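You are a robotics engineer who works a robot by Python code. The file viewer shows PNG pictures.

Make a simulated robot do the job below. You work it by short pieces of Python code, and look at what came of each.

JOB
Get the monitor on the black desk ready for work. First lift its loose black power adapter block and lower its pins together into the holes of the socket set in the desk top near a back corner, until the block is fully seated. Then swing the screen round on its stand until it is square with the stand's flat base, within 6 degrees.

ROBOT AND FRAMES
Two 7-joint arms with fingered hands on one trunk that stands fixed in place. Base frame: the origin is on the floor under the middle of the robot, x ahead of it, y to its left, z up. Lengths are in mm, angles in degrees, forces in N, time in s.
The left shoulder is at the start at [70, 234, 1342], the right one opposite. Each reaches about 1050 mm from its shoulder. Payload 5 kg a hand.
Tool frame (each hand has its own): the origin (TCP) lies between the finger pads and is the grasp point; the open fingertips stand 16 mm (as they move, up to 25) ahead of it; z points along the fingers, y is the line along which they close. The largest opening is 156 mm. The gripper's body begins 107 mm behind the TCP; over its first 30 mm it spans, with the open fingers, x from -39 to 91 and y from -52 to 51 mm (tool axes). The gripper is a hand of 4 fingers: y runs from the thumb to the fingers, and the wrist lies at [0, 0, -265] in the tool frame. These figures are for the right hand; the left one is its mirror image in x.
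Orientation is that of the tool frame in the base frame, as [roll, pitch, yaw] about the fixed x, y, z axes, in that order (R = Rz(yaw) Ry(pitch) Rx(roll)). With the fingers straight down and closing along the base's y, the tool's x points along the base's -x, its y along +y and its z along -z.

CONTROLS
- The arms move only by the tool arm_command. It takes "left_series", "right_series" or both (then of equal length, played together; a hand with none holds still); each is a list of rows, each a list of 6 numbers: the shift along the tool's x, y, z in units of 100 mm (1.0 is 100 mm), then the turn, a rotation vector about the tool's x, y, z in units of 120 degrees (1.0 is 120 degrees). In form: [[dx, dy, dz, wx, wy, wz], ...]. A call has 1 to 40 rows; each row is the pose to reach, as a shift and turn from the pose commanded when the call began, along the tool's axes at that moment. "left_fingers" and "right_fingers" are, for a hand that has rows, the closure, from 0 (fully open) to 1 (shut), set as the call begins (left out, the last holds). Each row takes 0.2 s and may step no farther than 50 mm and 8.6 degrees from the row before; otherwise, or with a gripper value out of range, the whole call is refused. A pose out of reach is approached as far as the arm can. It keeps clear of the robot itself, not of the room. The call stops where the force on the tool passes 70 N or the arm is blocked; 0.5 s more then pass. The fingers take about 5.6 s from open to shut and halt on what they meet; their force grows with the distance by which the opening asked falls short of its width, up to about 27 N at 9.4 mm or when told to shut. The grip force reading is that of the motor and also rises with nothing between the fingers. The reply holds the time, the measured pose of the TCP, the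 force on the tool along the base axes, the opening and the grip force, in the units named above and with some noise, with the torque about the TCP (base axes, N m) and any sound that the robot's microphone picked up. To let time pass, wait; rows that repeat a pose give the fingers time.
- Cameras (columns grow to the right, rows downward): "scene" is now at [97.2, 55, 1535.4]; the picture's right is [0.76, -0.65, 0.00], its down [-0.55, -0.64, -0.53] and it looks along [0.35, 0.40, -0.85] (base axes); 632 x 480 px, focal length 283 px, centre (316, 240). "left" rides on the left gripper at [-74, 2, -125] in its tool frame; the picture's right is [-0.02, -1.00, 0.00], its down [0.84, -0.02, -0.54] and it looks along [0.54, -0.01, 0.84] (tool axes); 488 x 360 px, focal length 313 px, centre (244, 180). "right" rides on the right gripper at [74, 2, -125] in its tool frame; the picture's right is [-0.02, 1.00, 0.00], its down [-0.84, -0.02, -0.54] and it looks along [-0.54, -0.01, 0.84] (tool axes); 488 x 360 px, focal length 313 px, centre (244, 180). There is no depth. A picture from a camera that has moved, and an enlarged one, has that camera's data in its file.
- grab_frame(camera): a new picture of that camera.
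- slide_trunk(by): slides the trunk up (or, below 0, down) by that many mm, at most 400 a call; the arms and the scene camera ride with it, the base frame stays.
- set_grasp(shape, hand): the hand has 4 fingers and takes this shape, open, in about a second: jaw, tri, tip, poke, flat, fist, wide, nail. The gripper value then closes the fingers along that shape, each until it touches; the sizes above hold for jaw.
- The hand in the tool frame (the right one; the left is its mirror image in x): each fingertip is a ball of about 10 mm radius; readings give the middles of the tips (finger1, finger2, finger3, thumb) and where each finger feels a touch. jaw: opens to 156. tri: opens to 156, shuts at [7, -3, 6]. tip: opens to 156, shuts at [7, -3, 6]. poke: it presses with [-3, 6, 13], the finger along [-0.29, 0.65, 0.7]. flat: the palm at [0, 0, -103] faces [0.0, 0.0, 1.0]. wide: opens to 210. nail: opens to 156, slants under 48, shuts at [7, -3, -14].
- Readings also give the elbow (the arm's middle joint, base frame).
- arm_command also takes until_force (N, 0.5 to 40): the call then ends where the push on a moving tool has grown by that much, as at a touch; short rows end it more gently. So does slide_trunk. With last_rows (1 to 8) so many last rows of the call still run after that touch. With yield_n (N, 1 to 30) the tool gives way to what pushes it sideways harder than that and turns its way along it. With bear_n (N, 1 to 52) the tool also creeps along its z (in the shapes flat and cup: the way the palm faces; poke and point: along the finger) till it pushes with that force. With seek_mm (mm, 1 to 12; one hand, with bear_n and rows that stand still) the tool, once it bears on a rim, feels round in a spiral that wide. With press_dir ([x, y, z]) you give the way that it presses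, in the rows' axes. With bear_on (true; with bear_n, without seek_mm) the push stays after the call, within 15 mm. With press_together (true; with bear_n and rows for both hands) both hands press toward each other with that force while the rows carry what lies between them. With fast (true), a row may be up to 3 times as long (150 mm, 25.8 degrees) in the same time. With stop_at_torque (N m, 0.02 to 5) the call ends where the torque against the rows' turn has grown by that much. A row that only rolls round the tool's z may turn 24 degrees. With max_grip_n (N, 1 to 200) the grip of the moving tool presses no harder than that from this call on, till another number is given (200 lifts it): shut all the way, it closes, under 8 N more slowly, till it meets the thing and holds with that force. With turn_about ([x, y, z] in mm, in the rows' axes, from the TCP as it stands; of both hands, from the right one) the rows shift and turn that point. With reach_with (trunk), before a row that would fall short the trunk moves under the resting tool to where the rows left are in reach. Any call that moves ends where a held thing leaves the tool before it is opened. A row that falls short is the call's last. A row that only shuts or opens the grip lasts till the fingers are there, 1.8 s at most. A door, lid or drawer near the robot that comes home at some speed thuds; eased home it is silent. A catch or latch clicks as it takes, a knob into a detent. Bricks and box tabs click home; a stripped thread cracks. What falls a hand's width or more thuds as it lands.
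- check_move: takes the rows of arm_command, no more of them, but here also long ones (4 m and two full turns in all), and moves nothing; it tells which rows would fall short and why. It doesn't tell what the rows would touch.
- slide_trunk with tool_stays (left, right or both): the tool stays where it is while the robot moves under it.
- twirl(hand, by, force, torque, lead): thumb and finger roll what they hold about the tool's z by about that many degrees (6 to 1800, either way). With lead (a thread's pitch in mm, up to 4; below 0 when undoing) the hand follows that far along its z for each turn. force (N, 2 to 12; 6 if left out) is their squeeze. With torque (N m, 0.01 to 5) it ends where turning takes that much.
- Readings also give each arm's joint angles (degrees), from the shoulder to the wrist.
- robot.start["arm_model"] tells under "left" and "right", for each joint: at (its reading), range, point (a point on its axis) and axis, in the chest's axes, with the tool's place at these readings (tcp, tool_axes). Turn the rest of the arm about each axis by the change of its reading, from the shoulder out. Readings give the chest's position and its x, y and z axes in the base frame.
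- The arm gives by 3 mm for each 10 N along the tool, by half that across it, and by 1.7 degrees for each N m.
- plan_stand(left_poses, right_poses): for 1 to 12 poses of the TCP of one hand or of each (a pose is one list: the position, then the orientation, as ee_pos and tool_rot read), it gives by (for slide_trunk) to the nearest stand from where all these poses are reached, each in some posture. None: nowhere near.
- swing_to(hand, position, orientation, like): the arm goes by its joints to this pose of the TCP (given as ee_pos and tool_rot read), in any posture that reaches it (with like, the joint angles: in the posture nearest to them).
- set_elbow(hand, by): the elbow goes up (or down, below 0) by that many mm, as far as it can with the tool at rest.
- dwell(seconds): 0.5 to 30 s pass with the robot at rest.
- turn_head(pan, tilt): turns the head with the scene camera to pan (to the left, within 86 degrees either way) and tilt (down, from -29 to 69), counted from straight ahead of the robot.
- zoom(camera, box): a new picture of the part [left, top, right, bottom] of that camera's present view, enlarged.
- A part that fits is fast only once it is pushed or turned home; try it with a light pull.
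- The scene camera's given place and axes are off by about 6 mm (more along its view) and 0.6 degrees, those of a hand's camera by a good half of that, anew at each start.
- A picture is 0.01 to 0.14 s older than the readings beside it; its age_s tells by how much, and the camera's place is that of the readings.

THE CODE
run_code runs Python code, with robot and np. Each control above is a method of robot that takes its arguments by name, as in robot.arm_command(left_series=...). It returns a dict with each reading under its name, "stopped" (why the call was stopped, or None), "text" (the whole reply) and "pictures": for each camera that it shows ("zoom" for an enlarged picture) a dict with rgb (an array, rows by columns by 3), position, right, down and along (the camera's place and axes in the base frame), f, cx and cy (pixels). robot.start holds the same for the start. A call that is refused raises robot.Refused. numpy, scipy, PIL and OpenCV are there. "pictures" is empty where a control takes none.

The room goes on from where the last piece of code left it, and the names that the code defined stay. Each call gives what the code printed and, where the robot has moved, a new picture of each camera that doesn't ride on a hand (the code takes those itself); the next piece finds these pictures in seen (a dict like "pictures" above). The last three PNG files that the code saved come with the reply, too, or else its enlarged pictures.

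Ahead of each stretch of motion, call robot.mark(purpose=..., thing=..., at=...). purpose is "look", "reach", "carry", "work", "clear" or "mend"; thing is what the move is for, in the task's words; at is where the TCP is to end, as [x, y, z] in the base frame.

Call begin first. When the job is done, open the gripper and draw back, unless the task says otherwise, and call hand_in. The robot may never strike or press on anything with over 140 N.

Request:
begin()

```text
The code runs in /workdir/runs/start0.
time_s: 0.0
left_ee_pos: [403.3, 514.8, 1162.9]
left_tool_rot: [-180.0, 0.0, 180.0]
left_contact_force: [0.6, -0.2, -0.2]
left_moment: [-0.03, 0.01, -0.01]
left_opening: 156.1
left_gripper_force: 0.0
left_shape: jaw
left_fingertips: [[-22.0, 88.4, 5.8], [21.6, 88.6, 5.9], [22.8, -88.3, 5.8], [-21.9, -87.9, 6.2]]
left_joint angles: [28.5, 129.5, -40.9, 112.9, -59.7, 72.9, -95.0]
left_elbow: [-3.7, 517.9, 1534.4]
right_ee_pos: [533.5, 36.2, 1190.2]
right_tool_rot: [180.0, -0.1, 179.9]
right_contact_force: [0.3, 0.5, 0.3]
right_moment: [-0.01, -0.01, -0.01]
right_opening: 155.8
right_gripper_force: 0.1
right_shape: jaw
right_fingertips: [[22.0, 87.9, 6.7], [-22.0, 86.9, 6.1], [-22.5, -87.5, 5.9], [21.6, -86.6, 6.2]]
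right_joint angles: [76.9, 22.1, -63.0, 111.2, 86.0, -114.7, -4.7]
right_elbow: [402.6, -338.4, 1280.9]
trunk travel left (down, up): [-728.0, 212.0]
chest position: [-0.7, 0.8, 1342.2]
chest axes: [[1.0, 0.0, -0.0001], [0.0, 1.0, -0.0002], [0.0001, 0.0002, 1.0]]
head pan, tilt: [49.3, 57.9]
at 0 s; pictures: scene
```

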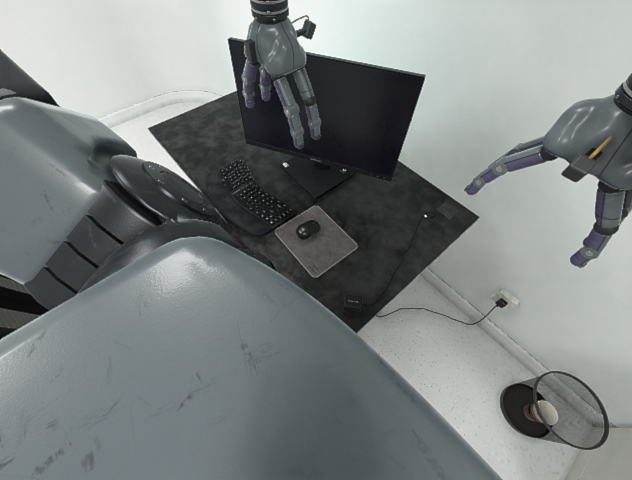

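```python
import json
from PIL import Image
s=robot.start
print([k for k in s]); 
p=s['pictures']['scene']; print({k:v for k,v in p.items() if k!='rgb'})
print(s['arm_model'])
def save(p,n,k=1):
    im=Image.fromarray(p['rgb'] if isinstance(p,dict) else p)
    if k!=1: im=im.resize((int(im.width*k),int(im.height*k)),Image.LANCZOS)
    im.save(n)
Z={}
for n,b in dict(a=[320,270,400,330],b=[410,180,490,240],c=[220,110,420,260]).items():
    r=robot.zoom(camera='scene',box=b); Z[n]=r['pictures']['zoom']; save(Z[n],n+'.png'); print({k:v for k,v in Z[n].items() if k!='rgb'},Z[n]['rgb'].shape)
```

```text
['stopped', 'text', 'time_s', 'left_ee_pos', 'left_tool_rot', 'left_contact_force', 'left_moment', 'left_opening', 'left_gripper_force', 'left_shape', 'left_fingertips', 'left_joint angles', 'left_elbow', 'right_ee_pos', 'right_tool_rot', 'right_contact_force', 'right_moment', 'right_opening', 'right_gripper_force', 'right_shape', 'right_fingertips', 'right_joint angles', 'right_elbow', 'trunk travel left (down, up)', 'chest position', 'chest axes', 'head pan, tilt', 'pictures', 'arm_model']
{'position': array([  97.2,   55. , 1535.4]), 'right': array([ 0.7584, -0.6518,  0.    ]), 'down': array([-0.5522, -0.6426, -0.5311]), 'along': array([ 0.3462,  0.4028, -0.8473]), 'f': 282.9, 'cx': 316.0, 'cy': 240.0, 'age_s': 0.035}
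{'left': {'at': [28.53, 129.49, -40.87, 112.9, -59.69, 72.94, -94.98], 'range': [[-66.0, 170.0], [-23.0, 147.0], [-147.0, 147.0], [2.0, 144.0], [-164.0, 164.0], [-115.0, 115.0], [-172.0, 172.0]], 'point': [[69.8, 156.7, 0.1], [69.8, 233.3, 0.1], [37.8, 314.7, 59.0], [-7.2, 518.1, 193.8], [124.0, 558.0, 170.0], [403.6, 514.3, 85.7], [403.6, 514.4, 30.7]], 'axis': [[0.0, -1.0, -0.0002], [0.8785, -0.0001, 0.4777], [0.3038, -0.7716, -0.5589], [-0.2962, 0.481, -0.8252], [-0.9524, -0.0831, 0.2934], [-0.0869, 0.9962, 0.0004], [-0.0001, -0.0004, 1.0]], 'slides': [False, False, False, False, False, False, False], 'tcp': [403.6, 514.5, -179.0], 'tool_axes': [[-1.0, 0.0, -0.0001], [0.0, 1.0, 0.0004], [0.0001, 0.0004, -1.0]]}, 'right': {'at': [76.88, 22.09, -62.96, 111.2, 85.99, -114.71, -4.72], 'range': [[-66.0, 170.0], [-23.0, 147.0], [-147.0, 147.0], [2.0, 144.0], [-164.0, 164.0], [-115.0, 115.0], [-172.0, 172.0]], 'point': [[69.8, -157.3, 0.1], [69.8, -233.9, 0.0], [165.0, -273.5, -22.1], [401.0, -338.9, -61.8], [443.8, -218.2, -7.3], [532.7, 36.4, 112.9], [532.7, 36.4, 57.9]], 'axis': [[0.0, -1.0, -0.0002], [-0.2269, 0.0002, -0.9739], [0.9024, -0.3761, -0.2103], [0.0355, -0.4215, 0.9061], [0.074, 0.9053, 0.4182], [0.9967, -0.0816, 0.0002], [0.0002, 0.0002, -1.0]], 'slides': [False, False, False, False, False, False, False], 'tcp': [532.7, 36.5, -151.8], 'tool_axes': [[-1.0, -0.0007, -0.0002], [-0.0007, 1.0, 0.0002], [0.0002, 0.0002, -1.0]]}}
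{'position': array([  97.2,   55. , 1535.4]), 'right': array([ 0.7584, -0.6518,  0.    ]), 'down': array([-0.5522, -0.6426, -0.5311]), 'along': array([ 0.3462,  0.4028, -0.8473]), 'f': 2235.1, 'cx': -31.6, 'cy': -234.0, 'age_s': 0.035} (480, 632, 3)
{'position': array([  97.2,   55. , 1535.4]), 'right': array([ 0.7584, -0.6518,  0.    ]), 'down': array([-0.5522, -0.6426, -0.5311]), 'along': array([ 0.3462,  0.4028, -0.8473]), 'f': 2235.1, 'cx': -742.6, 'cy': 477.0, 'age_s': 0.035} (480, 632, 3)
{'position': array([  97.2,   55. , 1535.4]), 'right': array([ 0.7584, -0.6518,  0.    ]), 'down': array([-0.5522, -0.6426, -0.5311]), 'along': array([ 0.3462,  0.4028, -0.8473]), 'f': 894.0, 'cx': 303.4, 'cy': 413.8, 'age_s': 0.035} (480, 632, 3)
at 0 s; pictures: a.png, b.png, c.png
```

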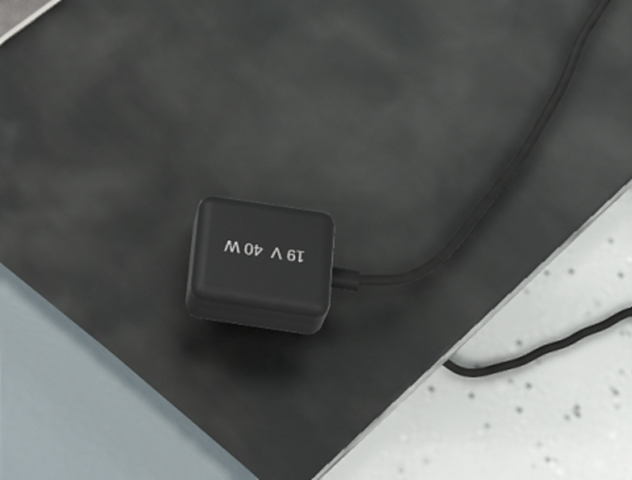

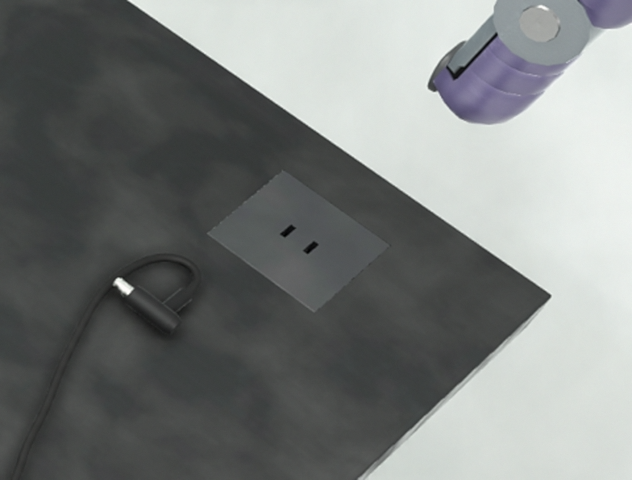

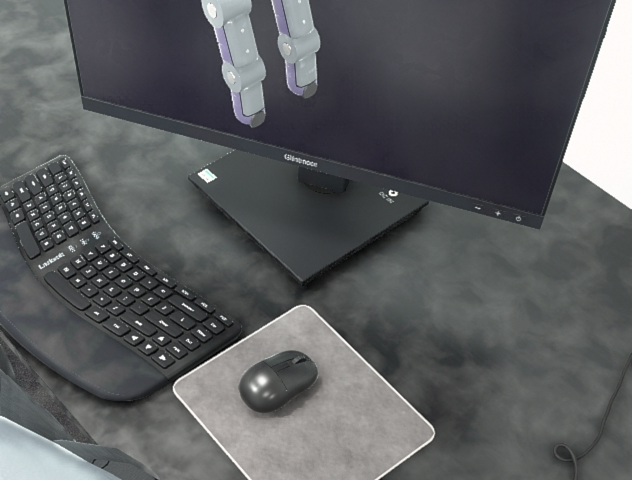

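```python
P0={}
for c in ['left','right','scene']:
    r=robot.grab_frame(camera=c); P0[c]=r['pictures'][c]; save(P0[c],c+'.png',2); print({k:v for k,v in P0[c].items() if k!='rgb'})
```

```text
{'position': array([ 478.2,  517.2, 1289.7]), 'right': array([ 2.330e-02, -9.997e-01, -2.000e-04]), 'down': array([-0.838 , -0.0197,  0.5452]), 'along': array([-0.5451, -0.0125, -0.8383]), 'f': 313.0, 'cx': 244.0, 'cy': 180.0, 'age_s': 0.052}
{'position': array([ 460. ,   37.7, 1315.1]), 'right': array([ 2.260e-02,  9.997e-01, -5.000e-04]), 'down': array([ 0.8386, -0.0187,  0.5443]), 'along': array([ 0.5442, -0.0127, -0.8389]), 'f': 313.0, 'cx': 244.0, 'cy': 180.0, 'age_s': 0.05}
{'position': array([  97.2,   55. , 1535.4]), 'right': array([ 0.7584, -0.6518,  0.    ]), 'down': array([-0.5522, -0.6426, -0.5311]), 'along': array([ 0.3462,  0.4028, -0.8473]), 'f': 282.9, 'cx': 316.0, 'cy': 240.0, 'age_s': 0.035}
at 0 s; pictures: left.png, right.png, scene.png
```

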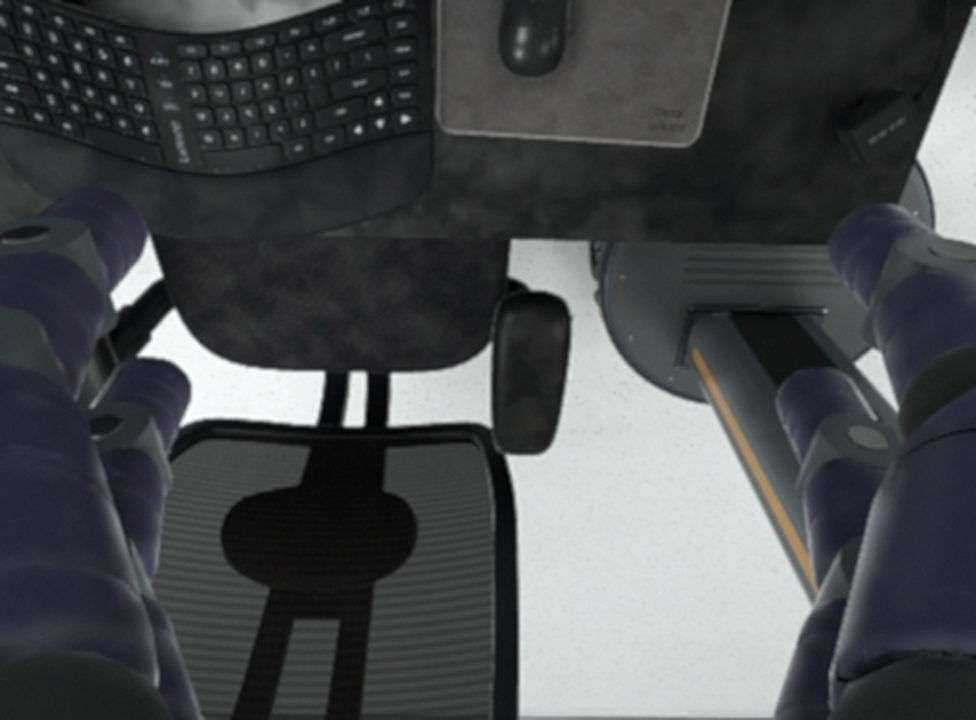

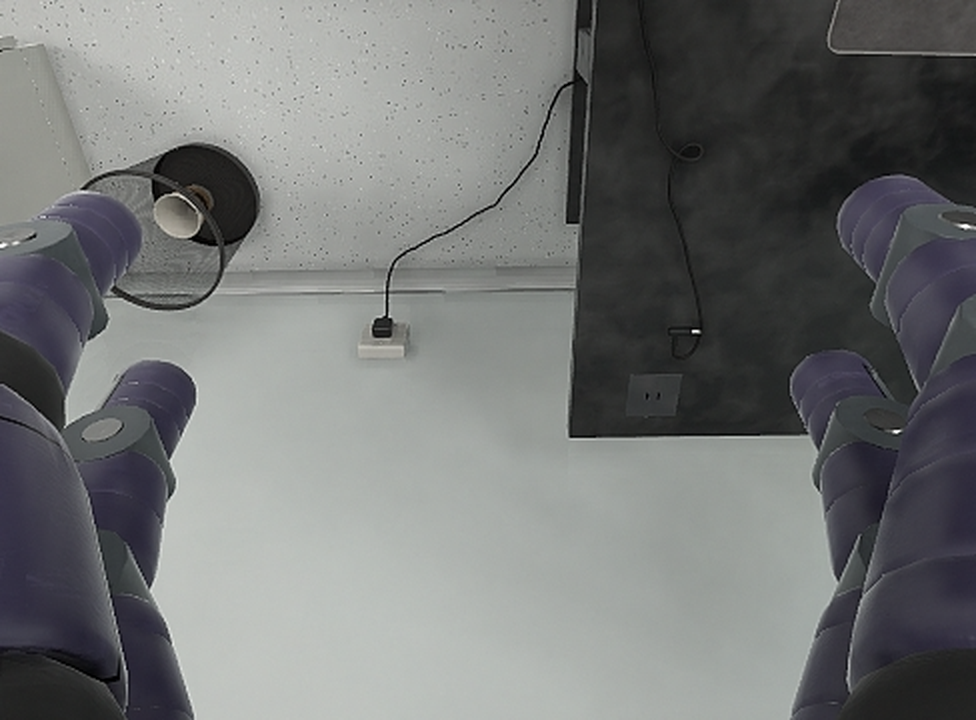

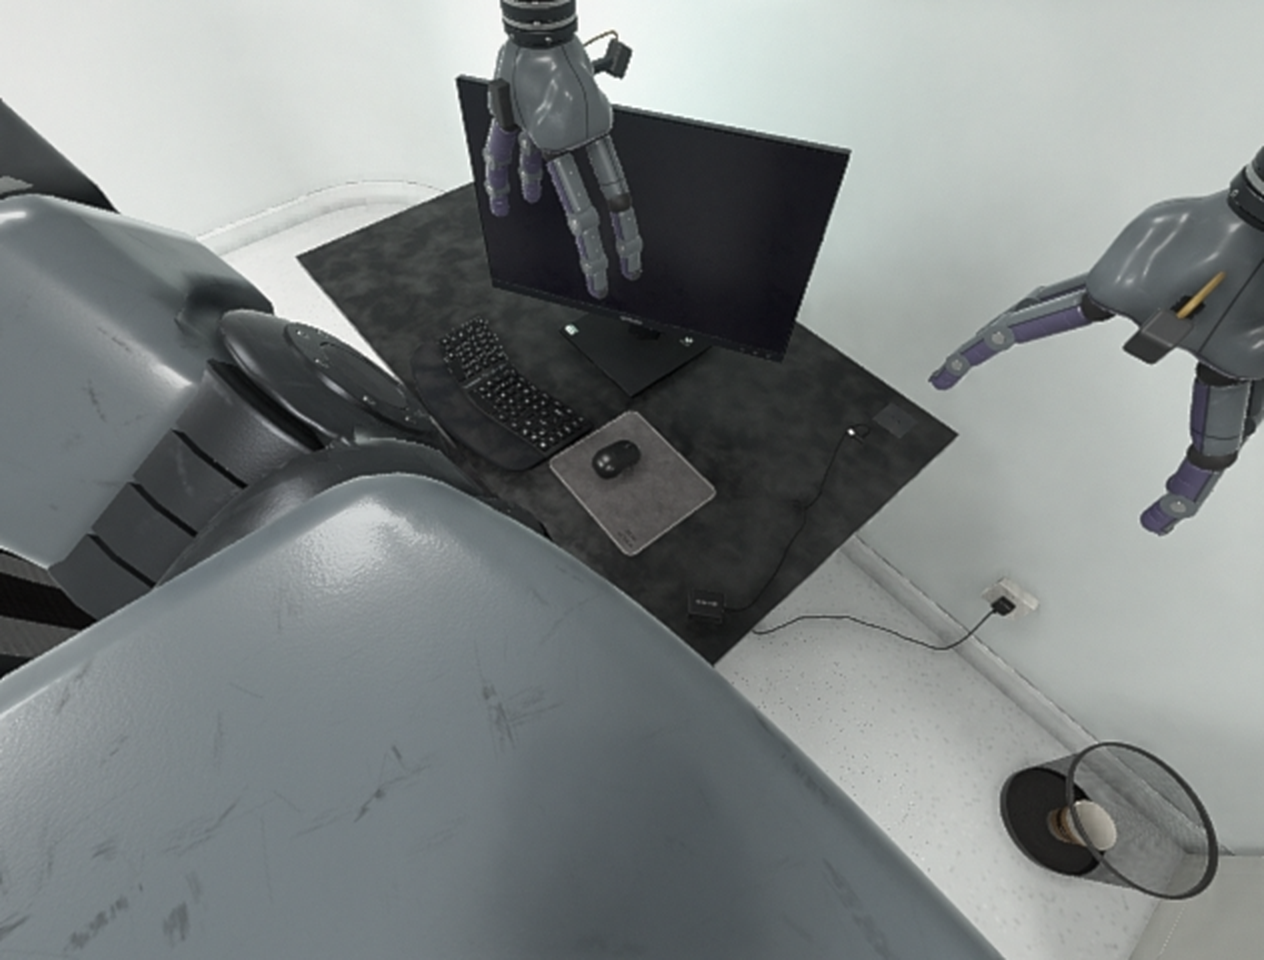

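```python
def zoom(c,b,n,k=1,gain=1):
    r=robot.zoom(camera=c,box=b); p=r['pictures']['zoom']; Z[n]=p
    im=p['rgb']
    if gain!=1: im=(255*np.clip(im/255.*gain,0,1)**0.9).astype(np.uint8)
    save(im,n+'.png',k); return p
zoom('left',[408,35,478,87],'l1',2,2.5)
zoom('right',[275,150,375,225],'r1',2,2)
zoom('scene',[335,286,375,316],'s1',1.5,2)
```

```text
at 0 s; pictures: l1.png, r1.png, s1.png
```

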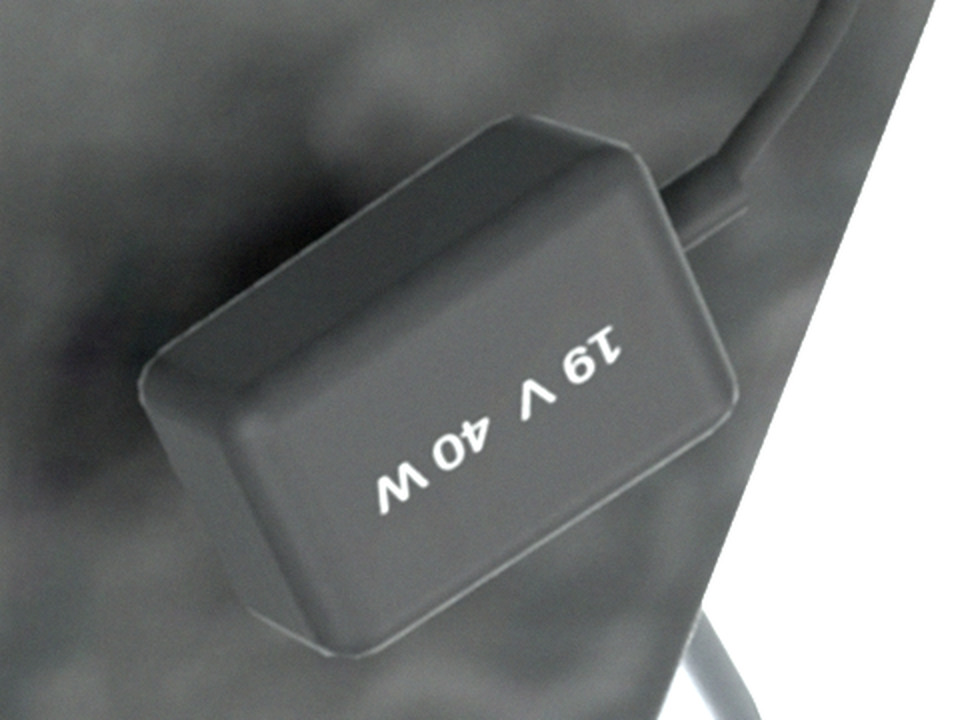

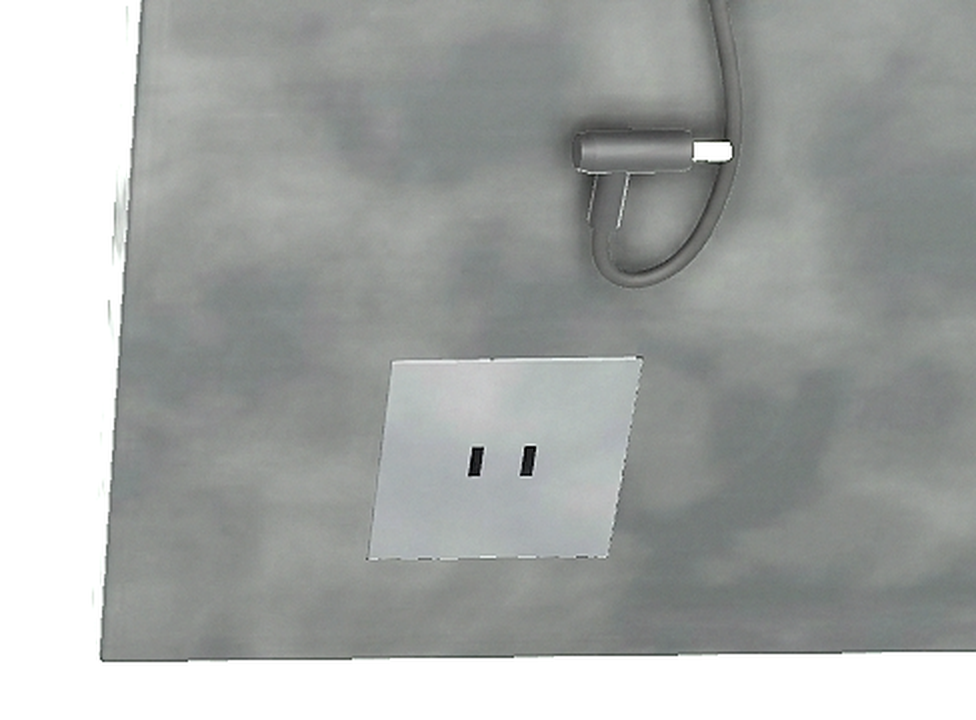

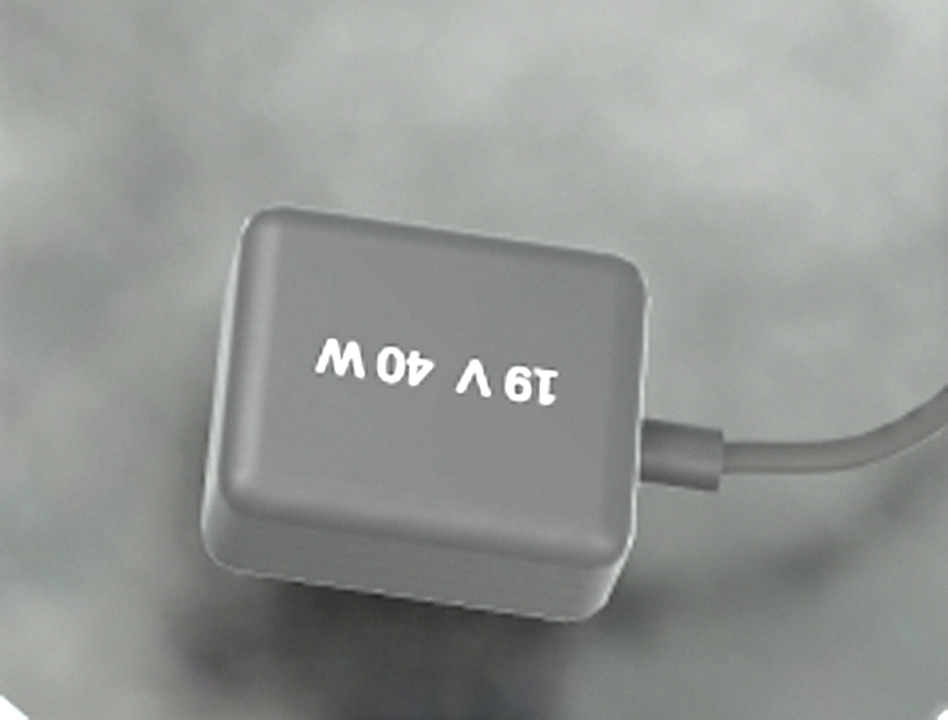

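```python
np.set_printoptions(precision=2,suppress=True)
def ray(p,uv,k=1):
    u,v=uv[0]/k,uv[1]/k
    d=np.array(p['along'])+(u-p['cx'])/p['f']*np.array(p['right'])+(v-p['cy'])/p['f']*np.array(p['down'])
    return np.array(p['position'],float),d/np.linalg.norm(d)
def tri(*rs):
    A=np.zeros((3,3));b=np.zeros(3)
    for o,d in rs:
        M=np.eye(3)-np.outer(d,d);A+=M;b+=M@o
    x=np.linalg.solve(A,b)
    return x,[round(float(np.linalg.norm(np.cross(x-o,d))),1) for o,d in rs]
def onz(p,uv,z,k=1):
    o,d=ray(p,uv,k);return o+d*(z-o[2])/d[2]
def proj(p,X,k=1):
    v=np.array(X)-p['position'];z=v@p['along']
    return np.stack([(p['cx']+p['f']*(v@p['right'])/z)*k,(p['cy']+p['f']*(v@p['down'])/z)*k],-1)
print(Z['l1']['rgb'].shape,Z['r1']['rgb'].shape,Z['s1']['rgb'].shape)
for n,a,b in [('slot -y',(311,247),(476,462)),('slot +y',(287.5,231.5),(528,461)),('deskcorner',(551,296),(102,660)),('c1',(207,234),(642,356)),('c2',(316,312),(392,360)),('c3',(390,244),(367,559)),('c4',(282,170),(609,557))]:
    print(n,tri(ray(Z['b'],a),ray(Z['r1'],b,2)))
for n,a,b in [('1 top',(546,403),(618,361)),('W tl',(317,372),(383,513)),('V tip',(475,361),(525,380))]:
    print(n,tri(ray(Z['s1'],a,1.5),ray(Z['l1'],b,2)))
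print('pad', tri(ray(P0['scene'],(631,555),2),ray(P0['left'],(695,144),2)),tri(ray(P0['scene'],(550,463),2),ray(P0['left'],(441,130),2)),tri(ray(P0['scene'],(716,493),2),ray(P0['right'],(830,49),2)))
```

```text
(360, 488, 3) (360, 488, 3) (480, 632, 3)
slot -y (array([966.52, 240.74, 630.47]), [1.3, 1.3])
slot +y (array([965.9 , 254.87, 630.81]), [1.7, 1.7])
deskcorner (array([1068.87,  145.69,  593.54]), [0.2, 0.2])
c1 (array([923.72, 278.17, 641.03]), [1.6, 1.6])
c2 (array([927.76, 212.87, 636.22]), [0.4, 0.4])
c3 (array([1011.65,  217.39,  617.02]), [0.7, 0.7])
c4 (array([1002.44,  282.82,  627.37]), [2.7, 2.7])
1 top (array([369.13, 183.28, 764.91]), [4.0, 4.0])
W tl (array([351.3 , 203.87, 764.16]), [4.0, 4.0])
V tip (array([366.64, 192.65, 764.02]), [3.9, 3.9])
pad (array([339.36, 334.36, 725.62]), [3.1, 3.1]) (array([345.89, 557.15, 723.66]), [2.8, 2.8]) (array([538.88, 344.18, 685.79]), [1.3, 1.3])
at 0 s; pictures: none, as the robot has not moved
```

```python
def pl(p,a,b,k):
    n=np.cross(ray(p,a,k)[1],ray(p,b,k)[1]);return n/np.linalg.norm(n)
def dirn(*ns):
    u,s_,vt=np.linalg.svd(np.array(ns));return vt[-1],s_
np.set_printoptions(precision=3,suppress=True)
print(dirn(pl(Z['s1'],(290,207),(620,254),1.5),pl(Z['s1'],(230,571),(560,622),1.5),pl(Z['l1'],(160,353),(505,118),2),pl(Z['l1'],(380,648),(720,422),2)))
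print(dirn(pl(Z['s1'],(651,295),(635,535),1.5),pl(Z['l1'],(640,160),(735,380),2),pl(Z['l1'],(142,405),(247,605),2),pl(Z['s1'],(228,280),(201,520),1.5)))
for h in (715,720,725,730):
    print(h,onz(Z['r1'],(502,461.5),h,2),onz(Z['b'],(299.3,239.3),h), np.linalg.norm(onz(Z['r1'],(476,462),h,2)-onz(Z['r1'],(528,461),h,2)))
h=722
for q in [(642,356),(392,360),(367,559),(609,557),(102,660),(976,651),(141,0),(575,150),(732,150),(640,288),(472,447),(484,447),(468,476),(480,476)]: print(q,onz(Z['r1'],q,h,2))
for q in [(298,257),(958,434),(717,662),(557,325),(632,394),(712,346)]: print(q,onz(P0['scene'],q,h,2))
zoom('scene',[215,25,445,198],'m1',2,1.5)
zoom('scene',[270,140,370,215],'m2',2,2)
zoom('scene',[325,190,485,320],'m3',2,2)
```

```text
(array([ 0.652, -0.758, -0.009]), array([1.817, 0.835, 0.012]))
(array([ 0.762,  0.646, -0.052]), array([1.985, 0.241, 0.013]))
715 [904.779 223.158 715.   ] [884.028 228.559 715.   ] 12.816380335587423
720 [901.073 221.613 720.   ] [879.233 227.501 720.   ] 12.709594963686136
725 [897.367 220.068 725.   ] [874.437 226.443 725.   ] 12.602809591784906
730 [893.662 218.523 730.   ] [869.642 225.386 730.   ] 12.496024219883676
(642, 356) [869.05  250.639 722.   ]
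(392, 360) [868.88  191.093 722.   ]
(367, 559) [929.101 190.919 722.   ]
(609, 557) [929.809 251.272 722.   ]
(102, 660) [960.386 126.307 722.   ]
(976, 651) [962.352 349.151 722.   ]
(141, 0) [770.853 125.788 722.   ]
(575, 150) [811.579 227.024 722.   ]
(732, 150) [812.379 262.872 722.   ]
(640, 288) [849.619 247.342 722.   ]
(472, 447) [895.041 213.162 722.   ]
(484, 447) [895.106 216.084 722.   ]
(468, 476) [903.822 213.193 722.   ]
(480, 476) [903.887 216.135 722.   ]
(298, 257) [ 245.282 1382.034  722.   ]
(958, 434) [934.821 135.41  722.   ]
(717, 662) [322.899 133.434 722.   ]
(557, 325) [557.262 826.019 722.   ]
(632, 394) [553.607 586.044 722.   ]
(712, 346) [755.808 576.768 722.   ]
at 0 s; pictures: m1.png, m2.png, m3.png
```

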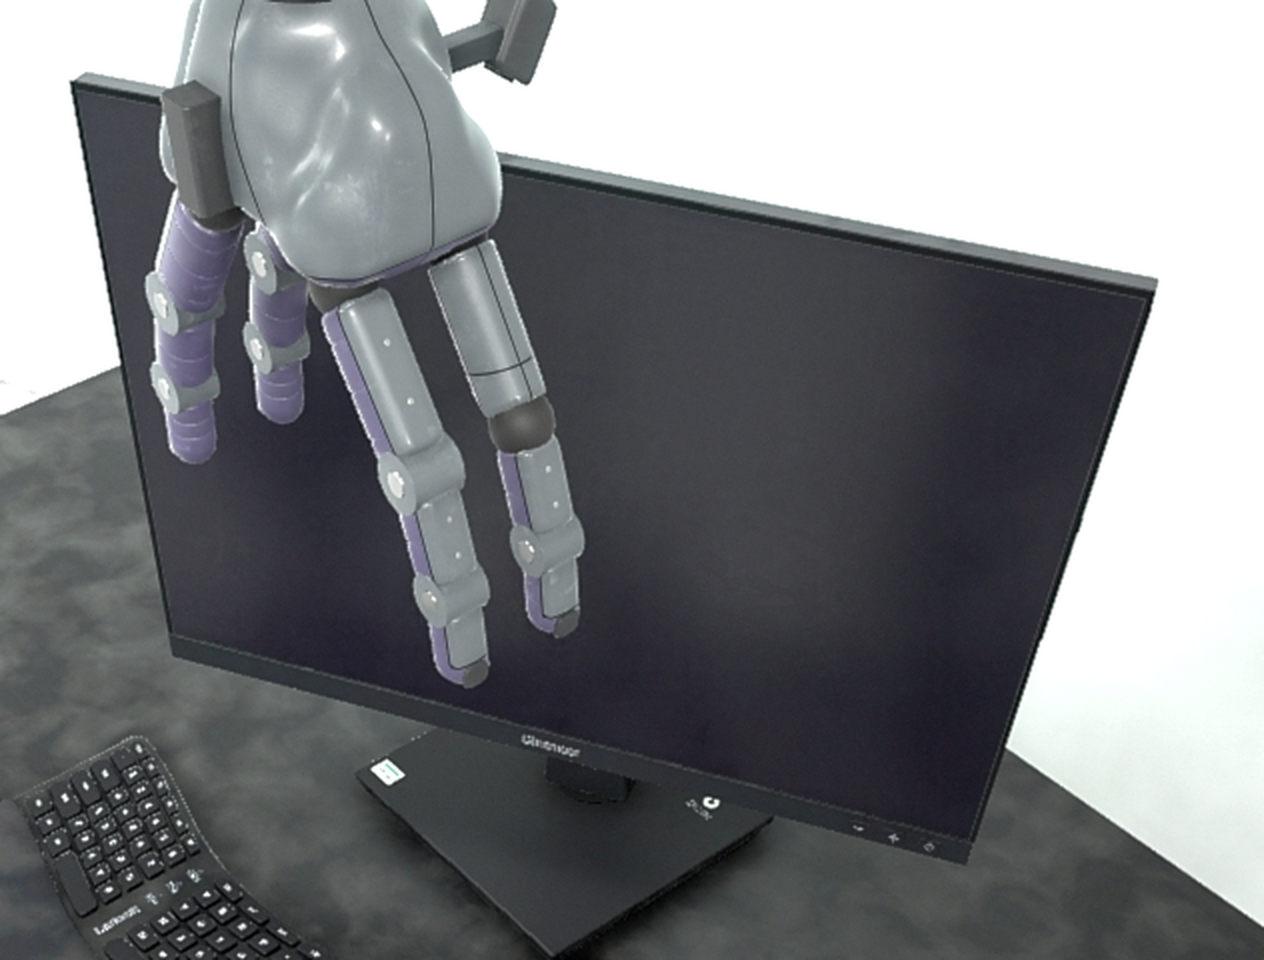

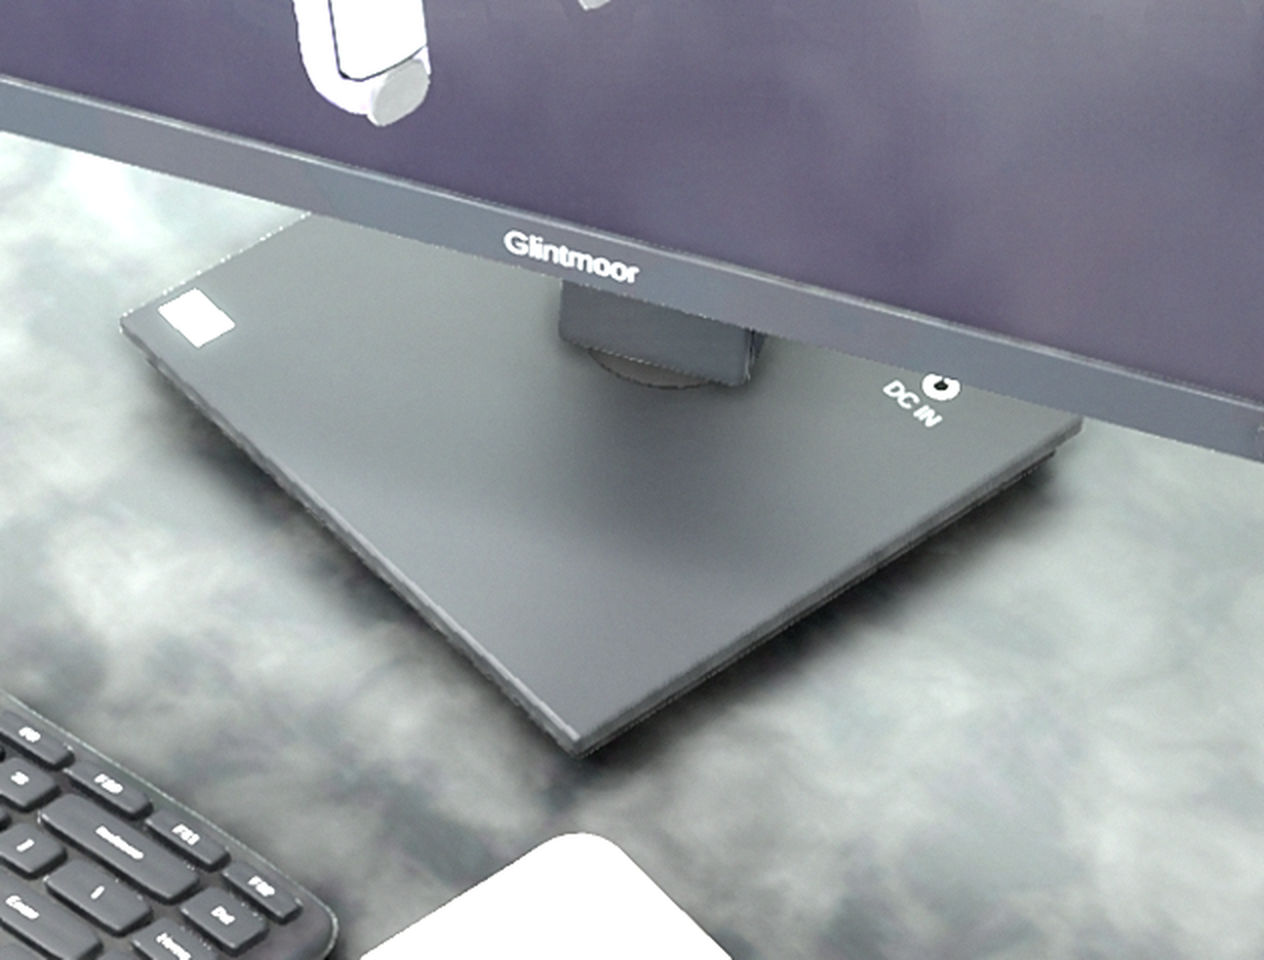

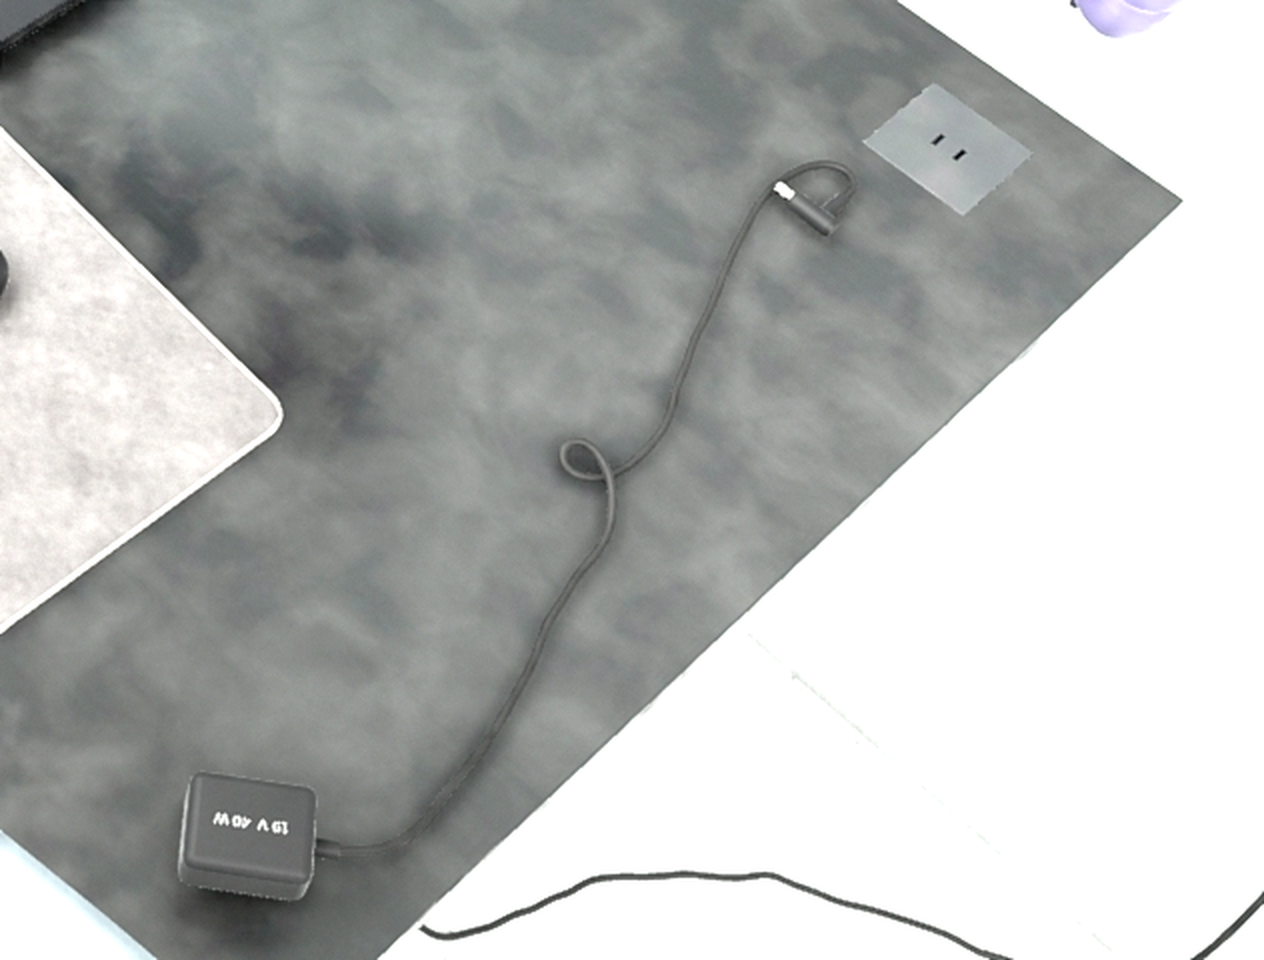

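```python
from scipy.spatial.transform import Rotation as Rot, Slerp
from scipy.optimize import least_squares
def Rm(rpy): return Rot.from_euler('xyz',rpy,degrees=True).as_matrix()
def rpy(R): return Rot.from_matrix(R).as_euler('xyz',degrees=True)
def Rax(a,d): a=np.array(a,float); return Rot.from_rotvec(a/np.linalg.norm(a)*np.radians(d)).as_matrix()
R0=np.diag([-1.,1,-1])
def Rtool(yaw,tilt,az):
    # yaw from start orientation; fingers lean toward azimuth az by tilt
    a=np.radians(az); return Rax([np.sin(a),-np.cos(a),0],tilt)@Rax([0,0,1],yaw)@R0
print(Rtool(180,20,0))
for yaw in (180,90,0):
  for t in (0,10,13,15,17,20,25,30):
    r=robot.plan_stand(left_poses=[[899,221,742]+list(rpy(Rtool(yaw,t,0)))])
    print(yaw,t,r['text'][:200])
```

```text
[[ 0.94  -0.     0.342]
 [-0.    -1.     0.   ]
 [ 0.342 -0.    -0.94 ]]
180 0 by: None
180 10 by: None
180 13 by: None
180 15 by: None
180 17 by: None
180 20 by: -300.0
180 25 by: -300.0
180 30 by: -300.0
90 0 by: None
90 10 by: None
90 13 by: None
90 15 by: None
90 17 by: None
90 20 by: -300.0
90 25 by: -300.0
90 30 by: -300.0
0 0 by: None
0 10 by: None
0 13 by: None
0 15 by: None
0 17 by: None
0 20 by: -300.0
0 25 by: -300.0
0 30 by: -300.0
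at 0 s; pictures: scene
```

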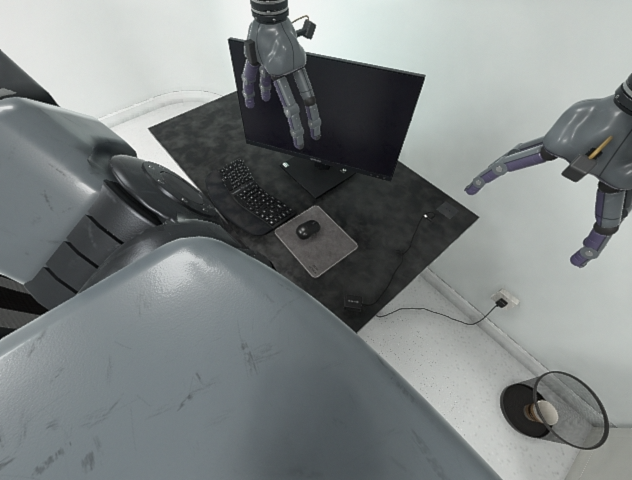

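```python
import cv2
AM=s['arm_model']
def fk(q,hand='left'):
    m=AM[hand];T=np.eye(4);pts=[]
    for i in range(7):
        p=np.array(m['point'][i]);pts.append((T@np.r_[p,1])[:3])
        R=Rax(m['axis'][i],q[i]-m['at'][i]);A=np.eye(4);A[:3,:3]=R;A[:3,3]=p-R@p;T=T@A
    return (T@np.r_[m['tcp'],1])[:3],T[:3,:3]@np.array(m['tool_axes']).T,np.array(pts)
def iks(p,R,chest,hand='left',n=40):
    m=AM[hand];rg=np.array(m['range']);out=[];rs=np.random.RandomState(0)
    for k in range(n):
        q0=rs.uniform(rg[:,0],rg[:,1])
        def f(q):
            a,b,_=fk(q,hand);return np.r_[a+chest-p,200*Rot.from_matrix(b@R.T).as_rotvec()]
        r=least_squares(f,q0,bounds=(rg[:,0],rg[:,1]),max_nfev=40)
        if r.cost<0.5: out.append((r.x,fk(r.x,hand)[2][3]+chest))
    return sorted(out,key=lambda t:t[1][2])
# rounded box silhouette fit
def sdf_ray(o,d,c,R,h,rad):
    t0=(c-o)@d;t=t0+np.linspace(-45,45,451)
    P=(o+t[:,None]*d-c)@R;q=np.abs(P)-(h-rad)
    return (np.linalg.norm(np.maximum(q,0),axis=1)+np.minimum(q.max(1),0)-rad).min()
sil_s=[(290,207),(450,229),(610,252),(640,266),(651,297),(643,410),(635,535),(622,570),(605,606),(575,622),(400,597),(235,572),(210,556),(201,522),(215,400),(228,285),(243,228),(258,211)]
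sil_l=[(160,353),(330,237),(505,118),(530,115),(580,130),(625,146),(642,162),(700,295),(736,382),(737,402),(718,424),(550,536),(380,648),(345,657),(320,651),(255,614),(195,508),(142,405),(140,378)]
def fb(x):
    c=x[:3];R=Rax([0,0,1],x[3]);h=x[4:7];e=[]
    for q in sil_s: o,d=ray(Z['s1'],q,1.5);e.append(sdf_ray(o+x[8:11],d,c,R,h,x[7]))
    for q in sil_l: o,d=ray(Z['l1'],q,2);e.append(sdf_ray(o+x[11:14],d,c,R,h,x[7]))
    return np.r_[np.array(e)/0.2,x[8:11]/8,x[11:14]/4]
r=least_squares(fb,[360,193,750,-49,25,20,14,4,0,0,0,0,0,0],diff_step=None);print(r.x,r.cost)
# monitor
def fm(x):
    c=x[:3];R=Rax([0,0,1],x[3])@Rax([0,1,0],x[4]);w,h=x[5:7]
    P=[c+R@np.array(v) for v in [(0,w/2,0),(0,-w/2,0),(0,w/2,h),(0,-w/2,h)]]
    return np.r_[(proj(Z['m1'],np.array(P),2)-np.array([(172,655),(968,864),(71,81),(1155,291)])).ravel(),(x[2]-zb)]
for zb in (800,820,840,860):
    r=least_squares(fm,[650,700,zb,30,0,540,320]);print(r.x,r.cost)
for q in [(120,320),(578,742),(1081,420),(660,372),(560,337),(745,385)]: print(q,onz(Z['m2'],q,734,2))
```

```text
[363.681 192.013 748.916 -49.247  24.924  19.768  13.855   4.837   5.217
  -4.263  -2.386  -1.304   1.065   0.596] 4.245024219092632
[619.879 668.079 800.     28.485   6.041 575.213 346.241] 6.72567135151024
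[605.664 651.406 820.     28.485   6.041 559.57  336.825] 6.725671351514
[591.449 634.732 840.     28.485   6.041 543.926 327.408] 6.725671351508864
[577.234 618.059 860.     28.485   6.041 528.283 317.992] 6.7256713515089555
(120, 320) [545.485 801.23  734.   ]
(578, 742) [542.264 574.366 734.   ]
(1081, 420) [745.593 571.224 734.   ]
(660, 372) [660.169 672.192 734.   ]
(560, 337) [646.429 704.439 734.   ]
(745, 385) [676.583 650.569 734.   ]
at 0 s; pictures: none, as the robot has not moved
```

```python
np.set_printoptions(precision=1,suppress=True,linewidth=150)
for nm,p,R,ch in [('graspB',[360,193,758],Rtool(131,23,-49),[0,0,1342]),('sockB',[899,221,742],Rtool(180,23,0),[0,0,1042]),('graspA',[360,193,758],Rtool(-49,23,-49),[0,0,1342]),('sockA',[899,221,742],Rtool(0,23,0),[0,0,1042])]:
    print(nm)
    o=iks(np.array(p),R,np.array(ch),n=16)
    for q,e in o: print('  ',q,e)
```

```text
graspB
   [ -39.5   -3.2   15.3  123.4 -151.4   74.8   22.5] [-129.   222.6 1050.7]
   [ -36.9  -21.4    2.7  129.1    5.7  -79.9 -156.3] [-100.7  106.7 1060.2]
   [169.  105.5 126.8 131.1  18.3 -39.3 -67.2] [  66.3  564.9 1221.5]
   [ 33.2  79.  -99.8 130.3  12.7 -34.2 -53. ] [ 119.4  572.  1256.4]
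   [  57.8   77.8 -125.5  129.7    9.2  -32.   -45.5] [ 144.9  571.  1272.5]
   [  87.    69.2 -139.6  121.8 -140.5   27.2  120. ] [ 212.8  554.3 1309.8]
sockB
   [ 57.2  -9.4  25.1  56.2 158.8  85.5  75. ] [379.2 189.7 878. ]
   [  59.5   11.2  -12.8   49.  -163.4   83.9   92.1] [384.2 294.6 894. ]
   [ 62.1  17.9 -45.2  59.3  38.5 -81.9 -64.6] [382.5 319.  902.8]
   [ 61.6 -16.9  21.5  47.3 -26.4 -81.8 -93.5] [383.2 142.6 907.4]
   [ 64.7 -23.   52.   60.4 134.3  79.5  63.6] [380.  119.9 917.8]
   [  76.7   25.6  -65.5   42.8 -117.4   71.1  104.7] [393.8 358.5 979.4]
   [ 78.4  28.4 -80.1  62.7  65.8 -70.1 -54.1] [388.8 372.2 982.7]
   [ 103.4  -23.   137.4   43.5 -126.1  -50.1 -101. ] [ 398.5  116.4 1095.6]
   [ 103.5  -22.8  137.9   43.4 -126.7  -50.  -100.8] [ 398.7  117.3 1096. ]
graspA
   [-36.8 -21.7   2.9 129.1   5.6 -80.   23.4] [ -99.8  104.7 1060.6]
   [-40.   41.2 -16.4 131.9  23.3 -57.2  76.4] [ -79.8  457.9 1114.6]
   [ -17.7   70.6  -29.5  120.6 -131.9   40.6  -96.9] [  57.1  559.5 1207.9]
   [165.1 106.7 131.1 131.2  18.9 -40.1 110.9] [  58.6  562.8 1216.2]
   [   4.6   76.4  -53.4  120.7 -132.4   36.5  -88.7] [  98.1  568.6 1235.7]
   [  47.6   77.7  -98.1  120.9 -134.3   32.2  -78.3] [ 145.4  569.7 1266.9]
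   [  66.2   76.6 -134.3  129.4    7.6  -31.1  137.9] [ 155.7  569.8 1279.2]
sockA
   [ 57.   -5.9  -2.4  51.4  -3.5 -85.7  95.5] [380.7 196.  879.4]
   [  58.3  -13.    31.4   57.3  152.7   84.6 -107.9] [379.1 171.2 883.8]
   [  60.9   13.7  -18.7   48.  -157.8   82.8  -85.8] [385.4 306.6 902.1]
   [ 66.2 -22.   36.8  45.2 -39.9 -78.3  82.3] [385.3 120.1 931.6]
   [ 71.4  25.8 -66.7  61.7  56.  -75.1 122.7] [386.2 359.1 949.4]
at 0 s; pictures: none, as the robot has not moved
```

```python
from scipy.interpolate import CubicSpline
CMD={'left':(np.array(s['left_ee_pos'],float),R0.copy()),'right':(np.array(s['right_ee_pos'],float),R0.copy())}
def ease(n,a=0.25):
    t=(np.arange(n*50)+.5)/(n*50);v=np.minimum(1,np.minimum(t,1-t)/a);c=np.cumsum(v);return (c/c[-1])[49::50]
def path(wps,hand='left',step=30,astep=7.5,nmin=2):
    ps=[CMD[hand][0]]+[np.array(w[0],float) for w in wps];Rs=[CMD[hand][1]]+[w[1] for w in wps]
    d=[max(np.linalg.norm(ps[i+1]-ps[i])/step,np.degrees(Rot.from_matrix(Rs[i].T@Rs[i+1]).magnitude())/astep,1e-3) for i in range(len(wps))]
    u=np.r_[0,np.cumsum(d)];n=max(nmin,int(np.ceil(u[-1]/0.75)))
    cs=CubicSpline(u,np.array(ps),bc_type='natural');sl=Slerp(u,Rot.from_matrix(np.array(Rs)))
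    t=np.clip(ease(n)*u[-1],0,u[-1]);return list(zip(cs(t),sl(t).as_matrix()))
def rows(pp,hand='left'):
    p0,Rc=CMD[hand]
    return [[float(x) for x in np.r_[Rc.T@(p-p0)/100,np.degrees(Rot.from_matrix(Rc.T@R).as_rotvec())/120]] for p,R in pp]
def go(pp,hand='left',f=None,**kw):
    global last
    a={hand+'_series':rows(pp,hand)}
    if f is not None:a[hand+'_fingers']=f
    last=robot.arm_command(**a,**kw)
    if last['stopped'] or any(k in kw for k in('bear_n','yield_n')): CMD[hand]=(np.array(last[hand+'_ee_pos'],float),Rm(last[hand+'_tool_rot']))
    else: CMD[hand]=(np.array(pp[-1][0],float),pp[-1][1])
    show(last,hand);return last
def show(r,hand='left'):
    o='right' if hand=='left' else 'left'
    print('\n'.join(l for l in r['text'].split('\n') if not l.startswith(o) and not l.startswith('chest axes')))
Rg=Rtool(130.8,23,-49.2)
pp=path([([318,298,802],Rg)])
print(len(pp));print(robot.check_move(left_series=rows(pp))['text'])
print(robot.check_move(left_series=rows(pp+[(np.array([360,196,758]),Rg)]))['text'])
zoom('scene',[0,230,160,350],'ch',1.5,1.5)
zoom('right',[366,232,386,247],'tmp') if False else None
zoom('right',[314,188,339,207],'r2',2,1.5)
```

```text
24
every row is in reach
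left fingertips at the last pose, as now bent (base frame): [[240.0, 254.0, 788.0], [267.0, 223.0, 805.0], [400.0, 338.0, 805.0], [373.0, 369.0, 788.0]]
every row is in reach
left fingertips at the last pose, as now bent (base frame): [[282.0, 152.0, 744.0], [309.0, 121.0, 761.0], [442.0, 236.0, 761.0], [415.0, 267.0, 744.0]]
at 0 s; pictures: scene, ch.png, r2.png
```

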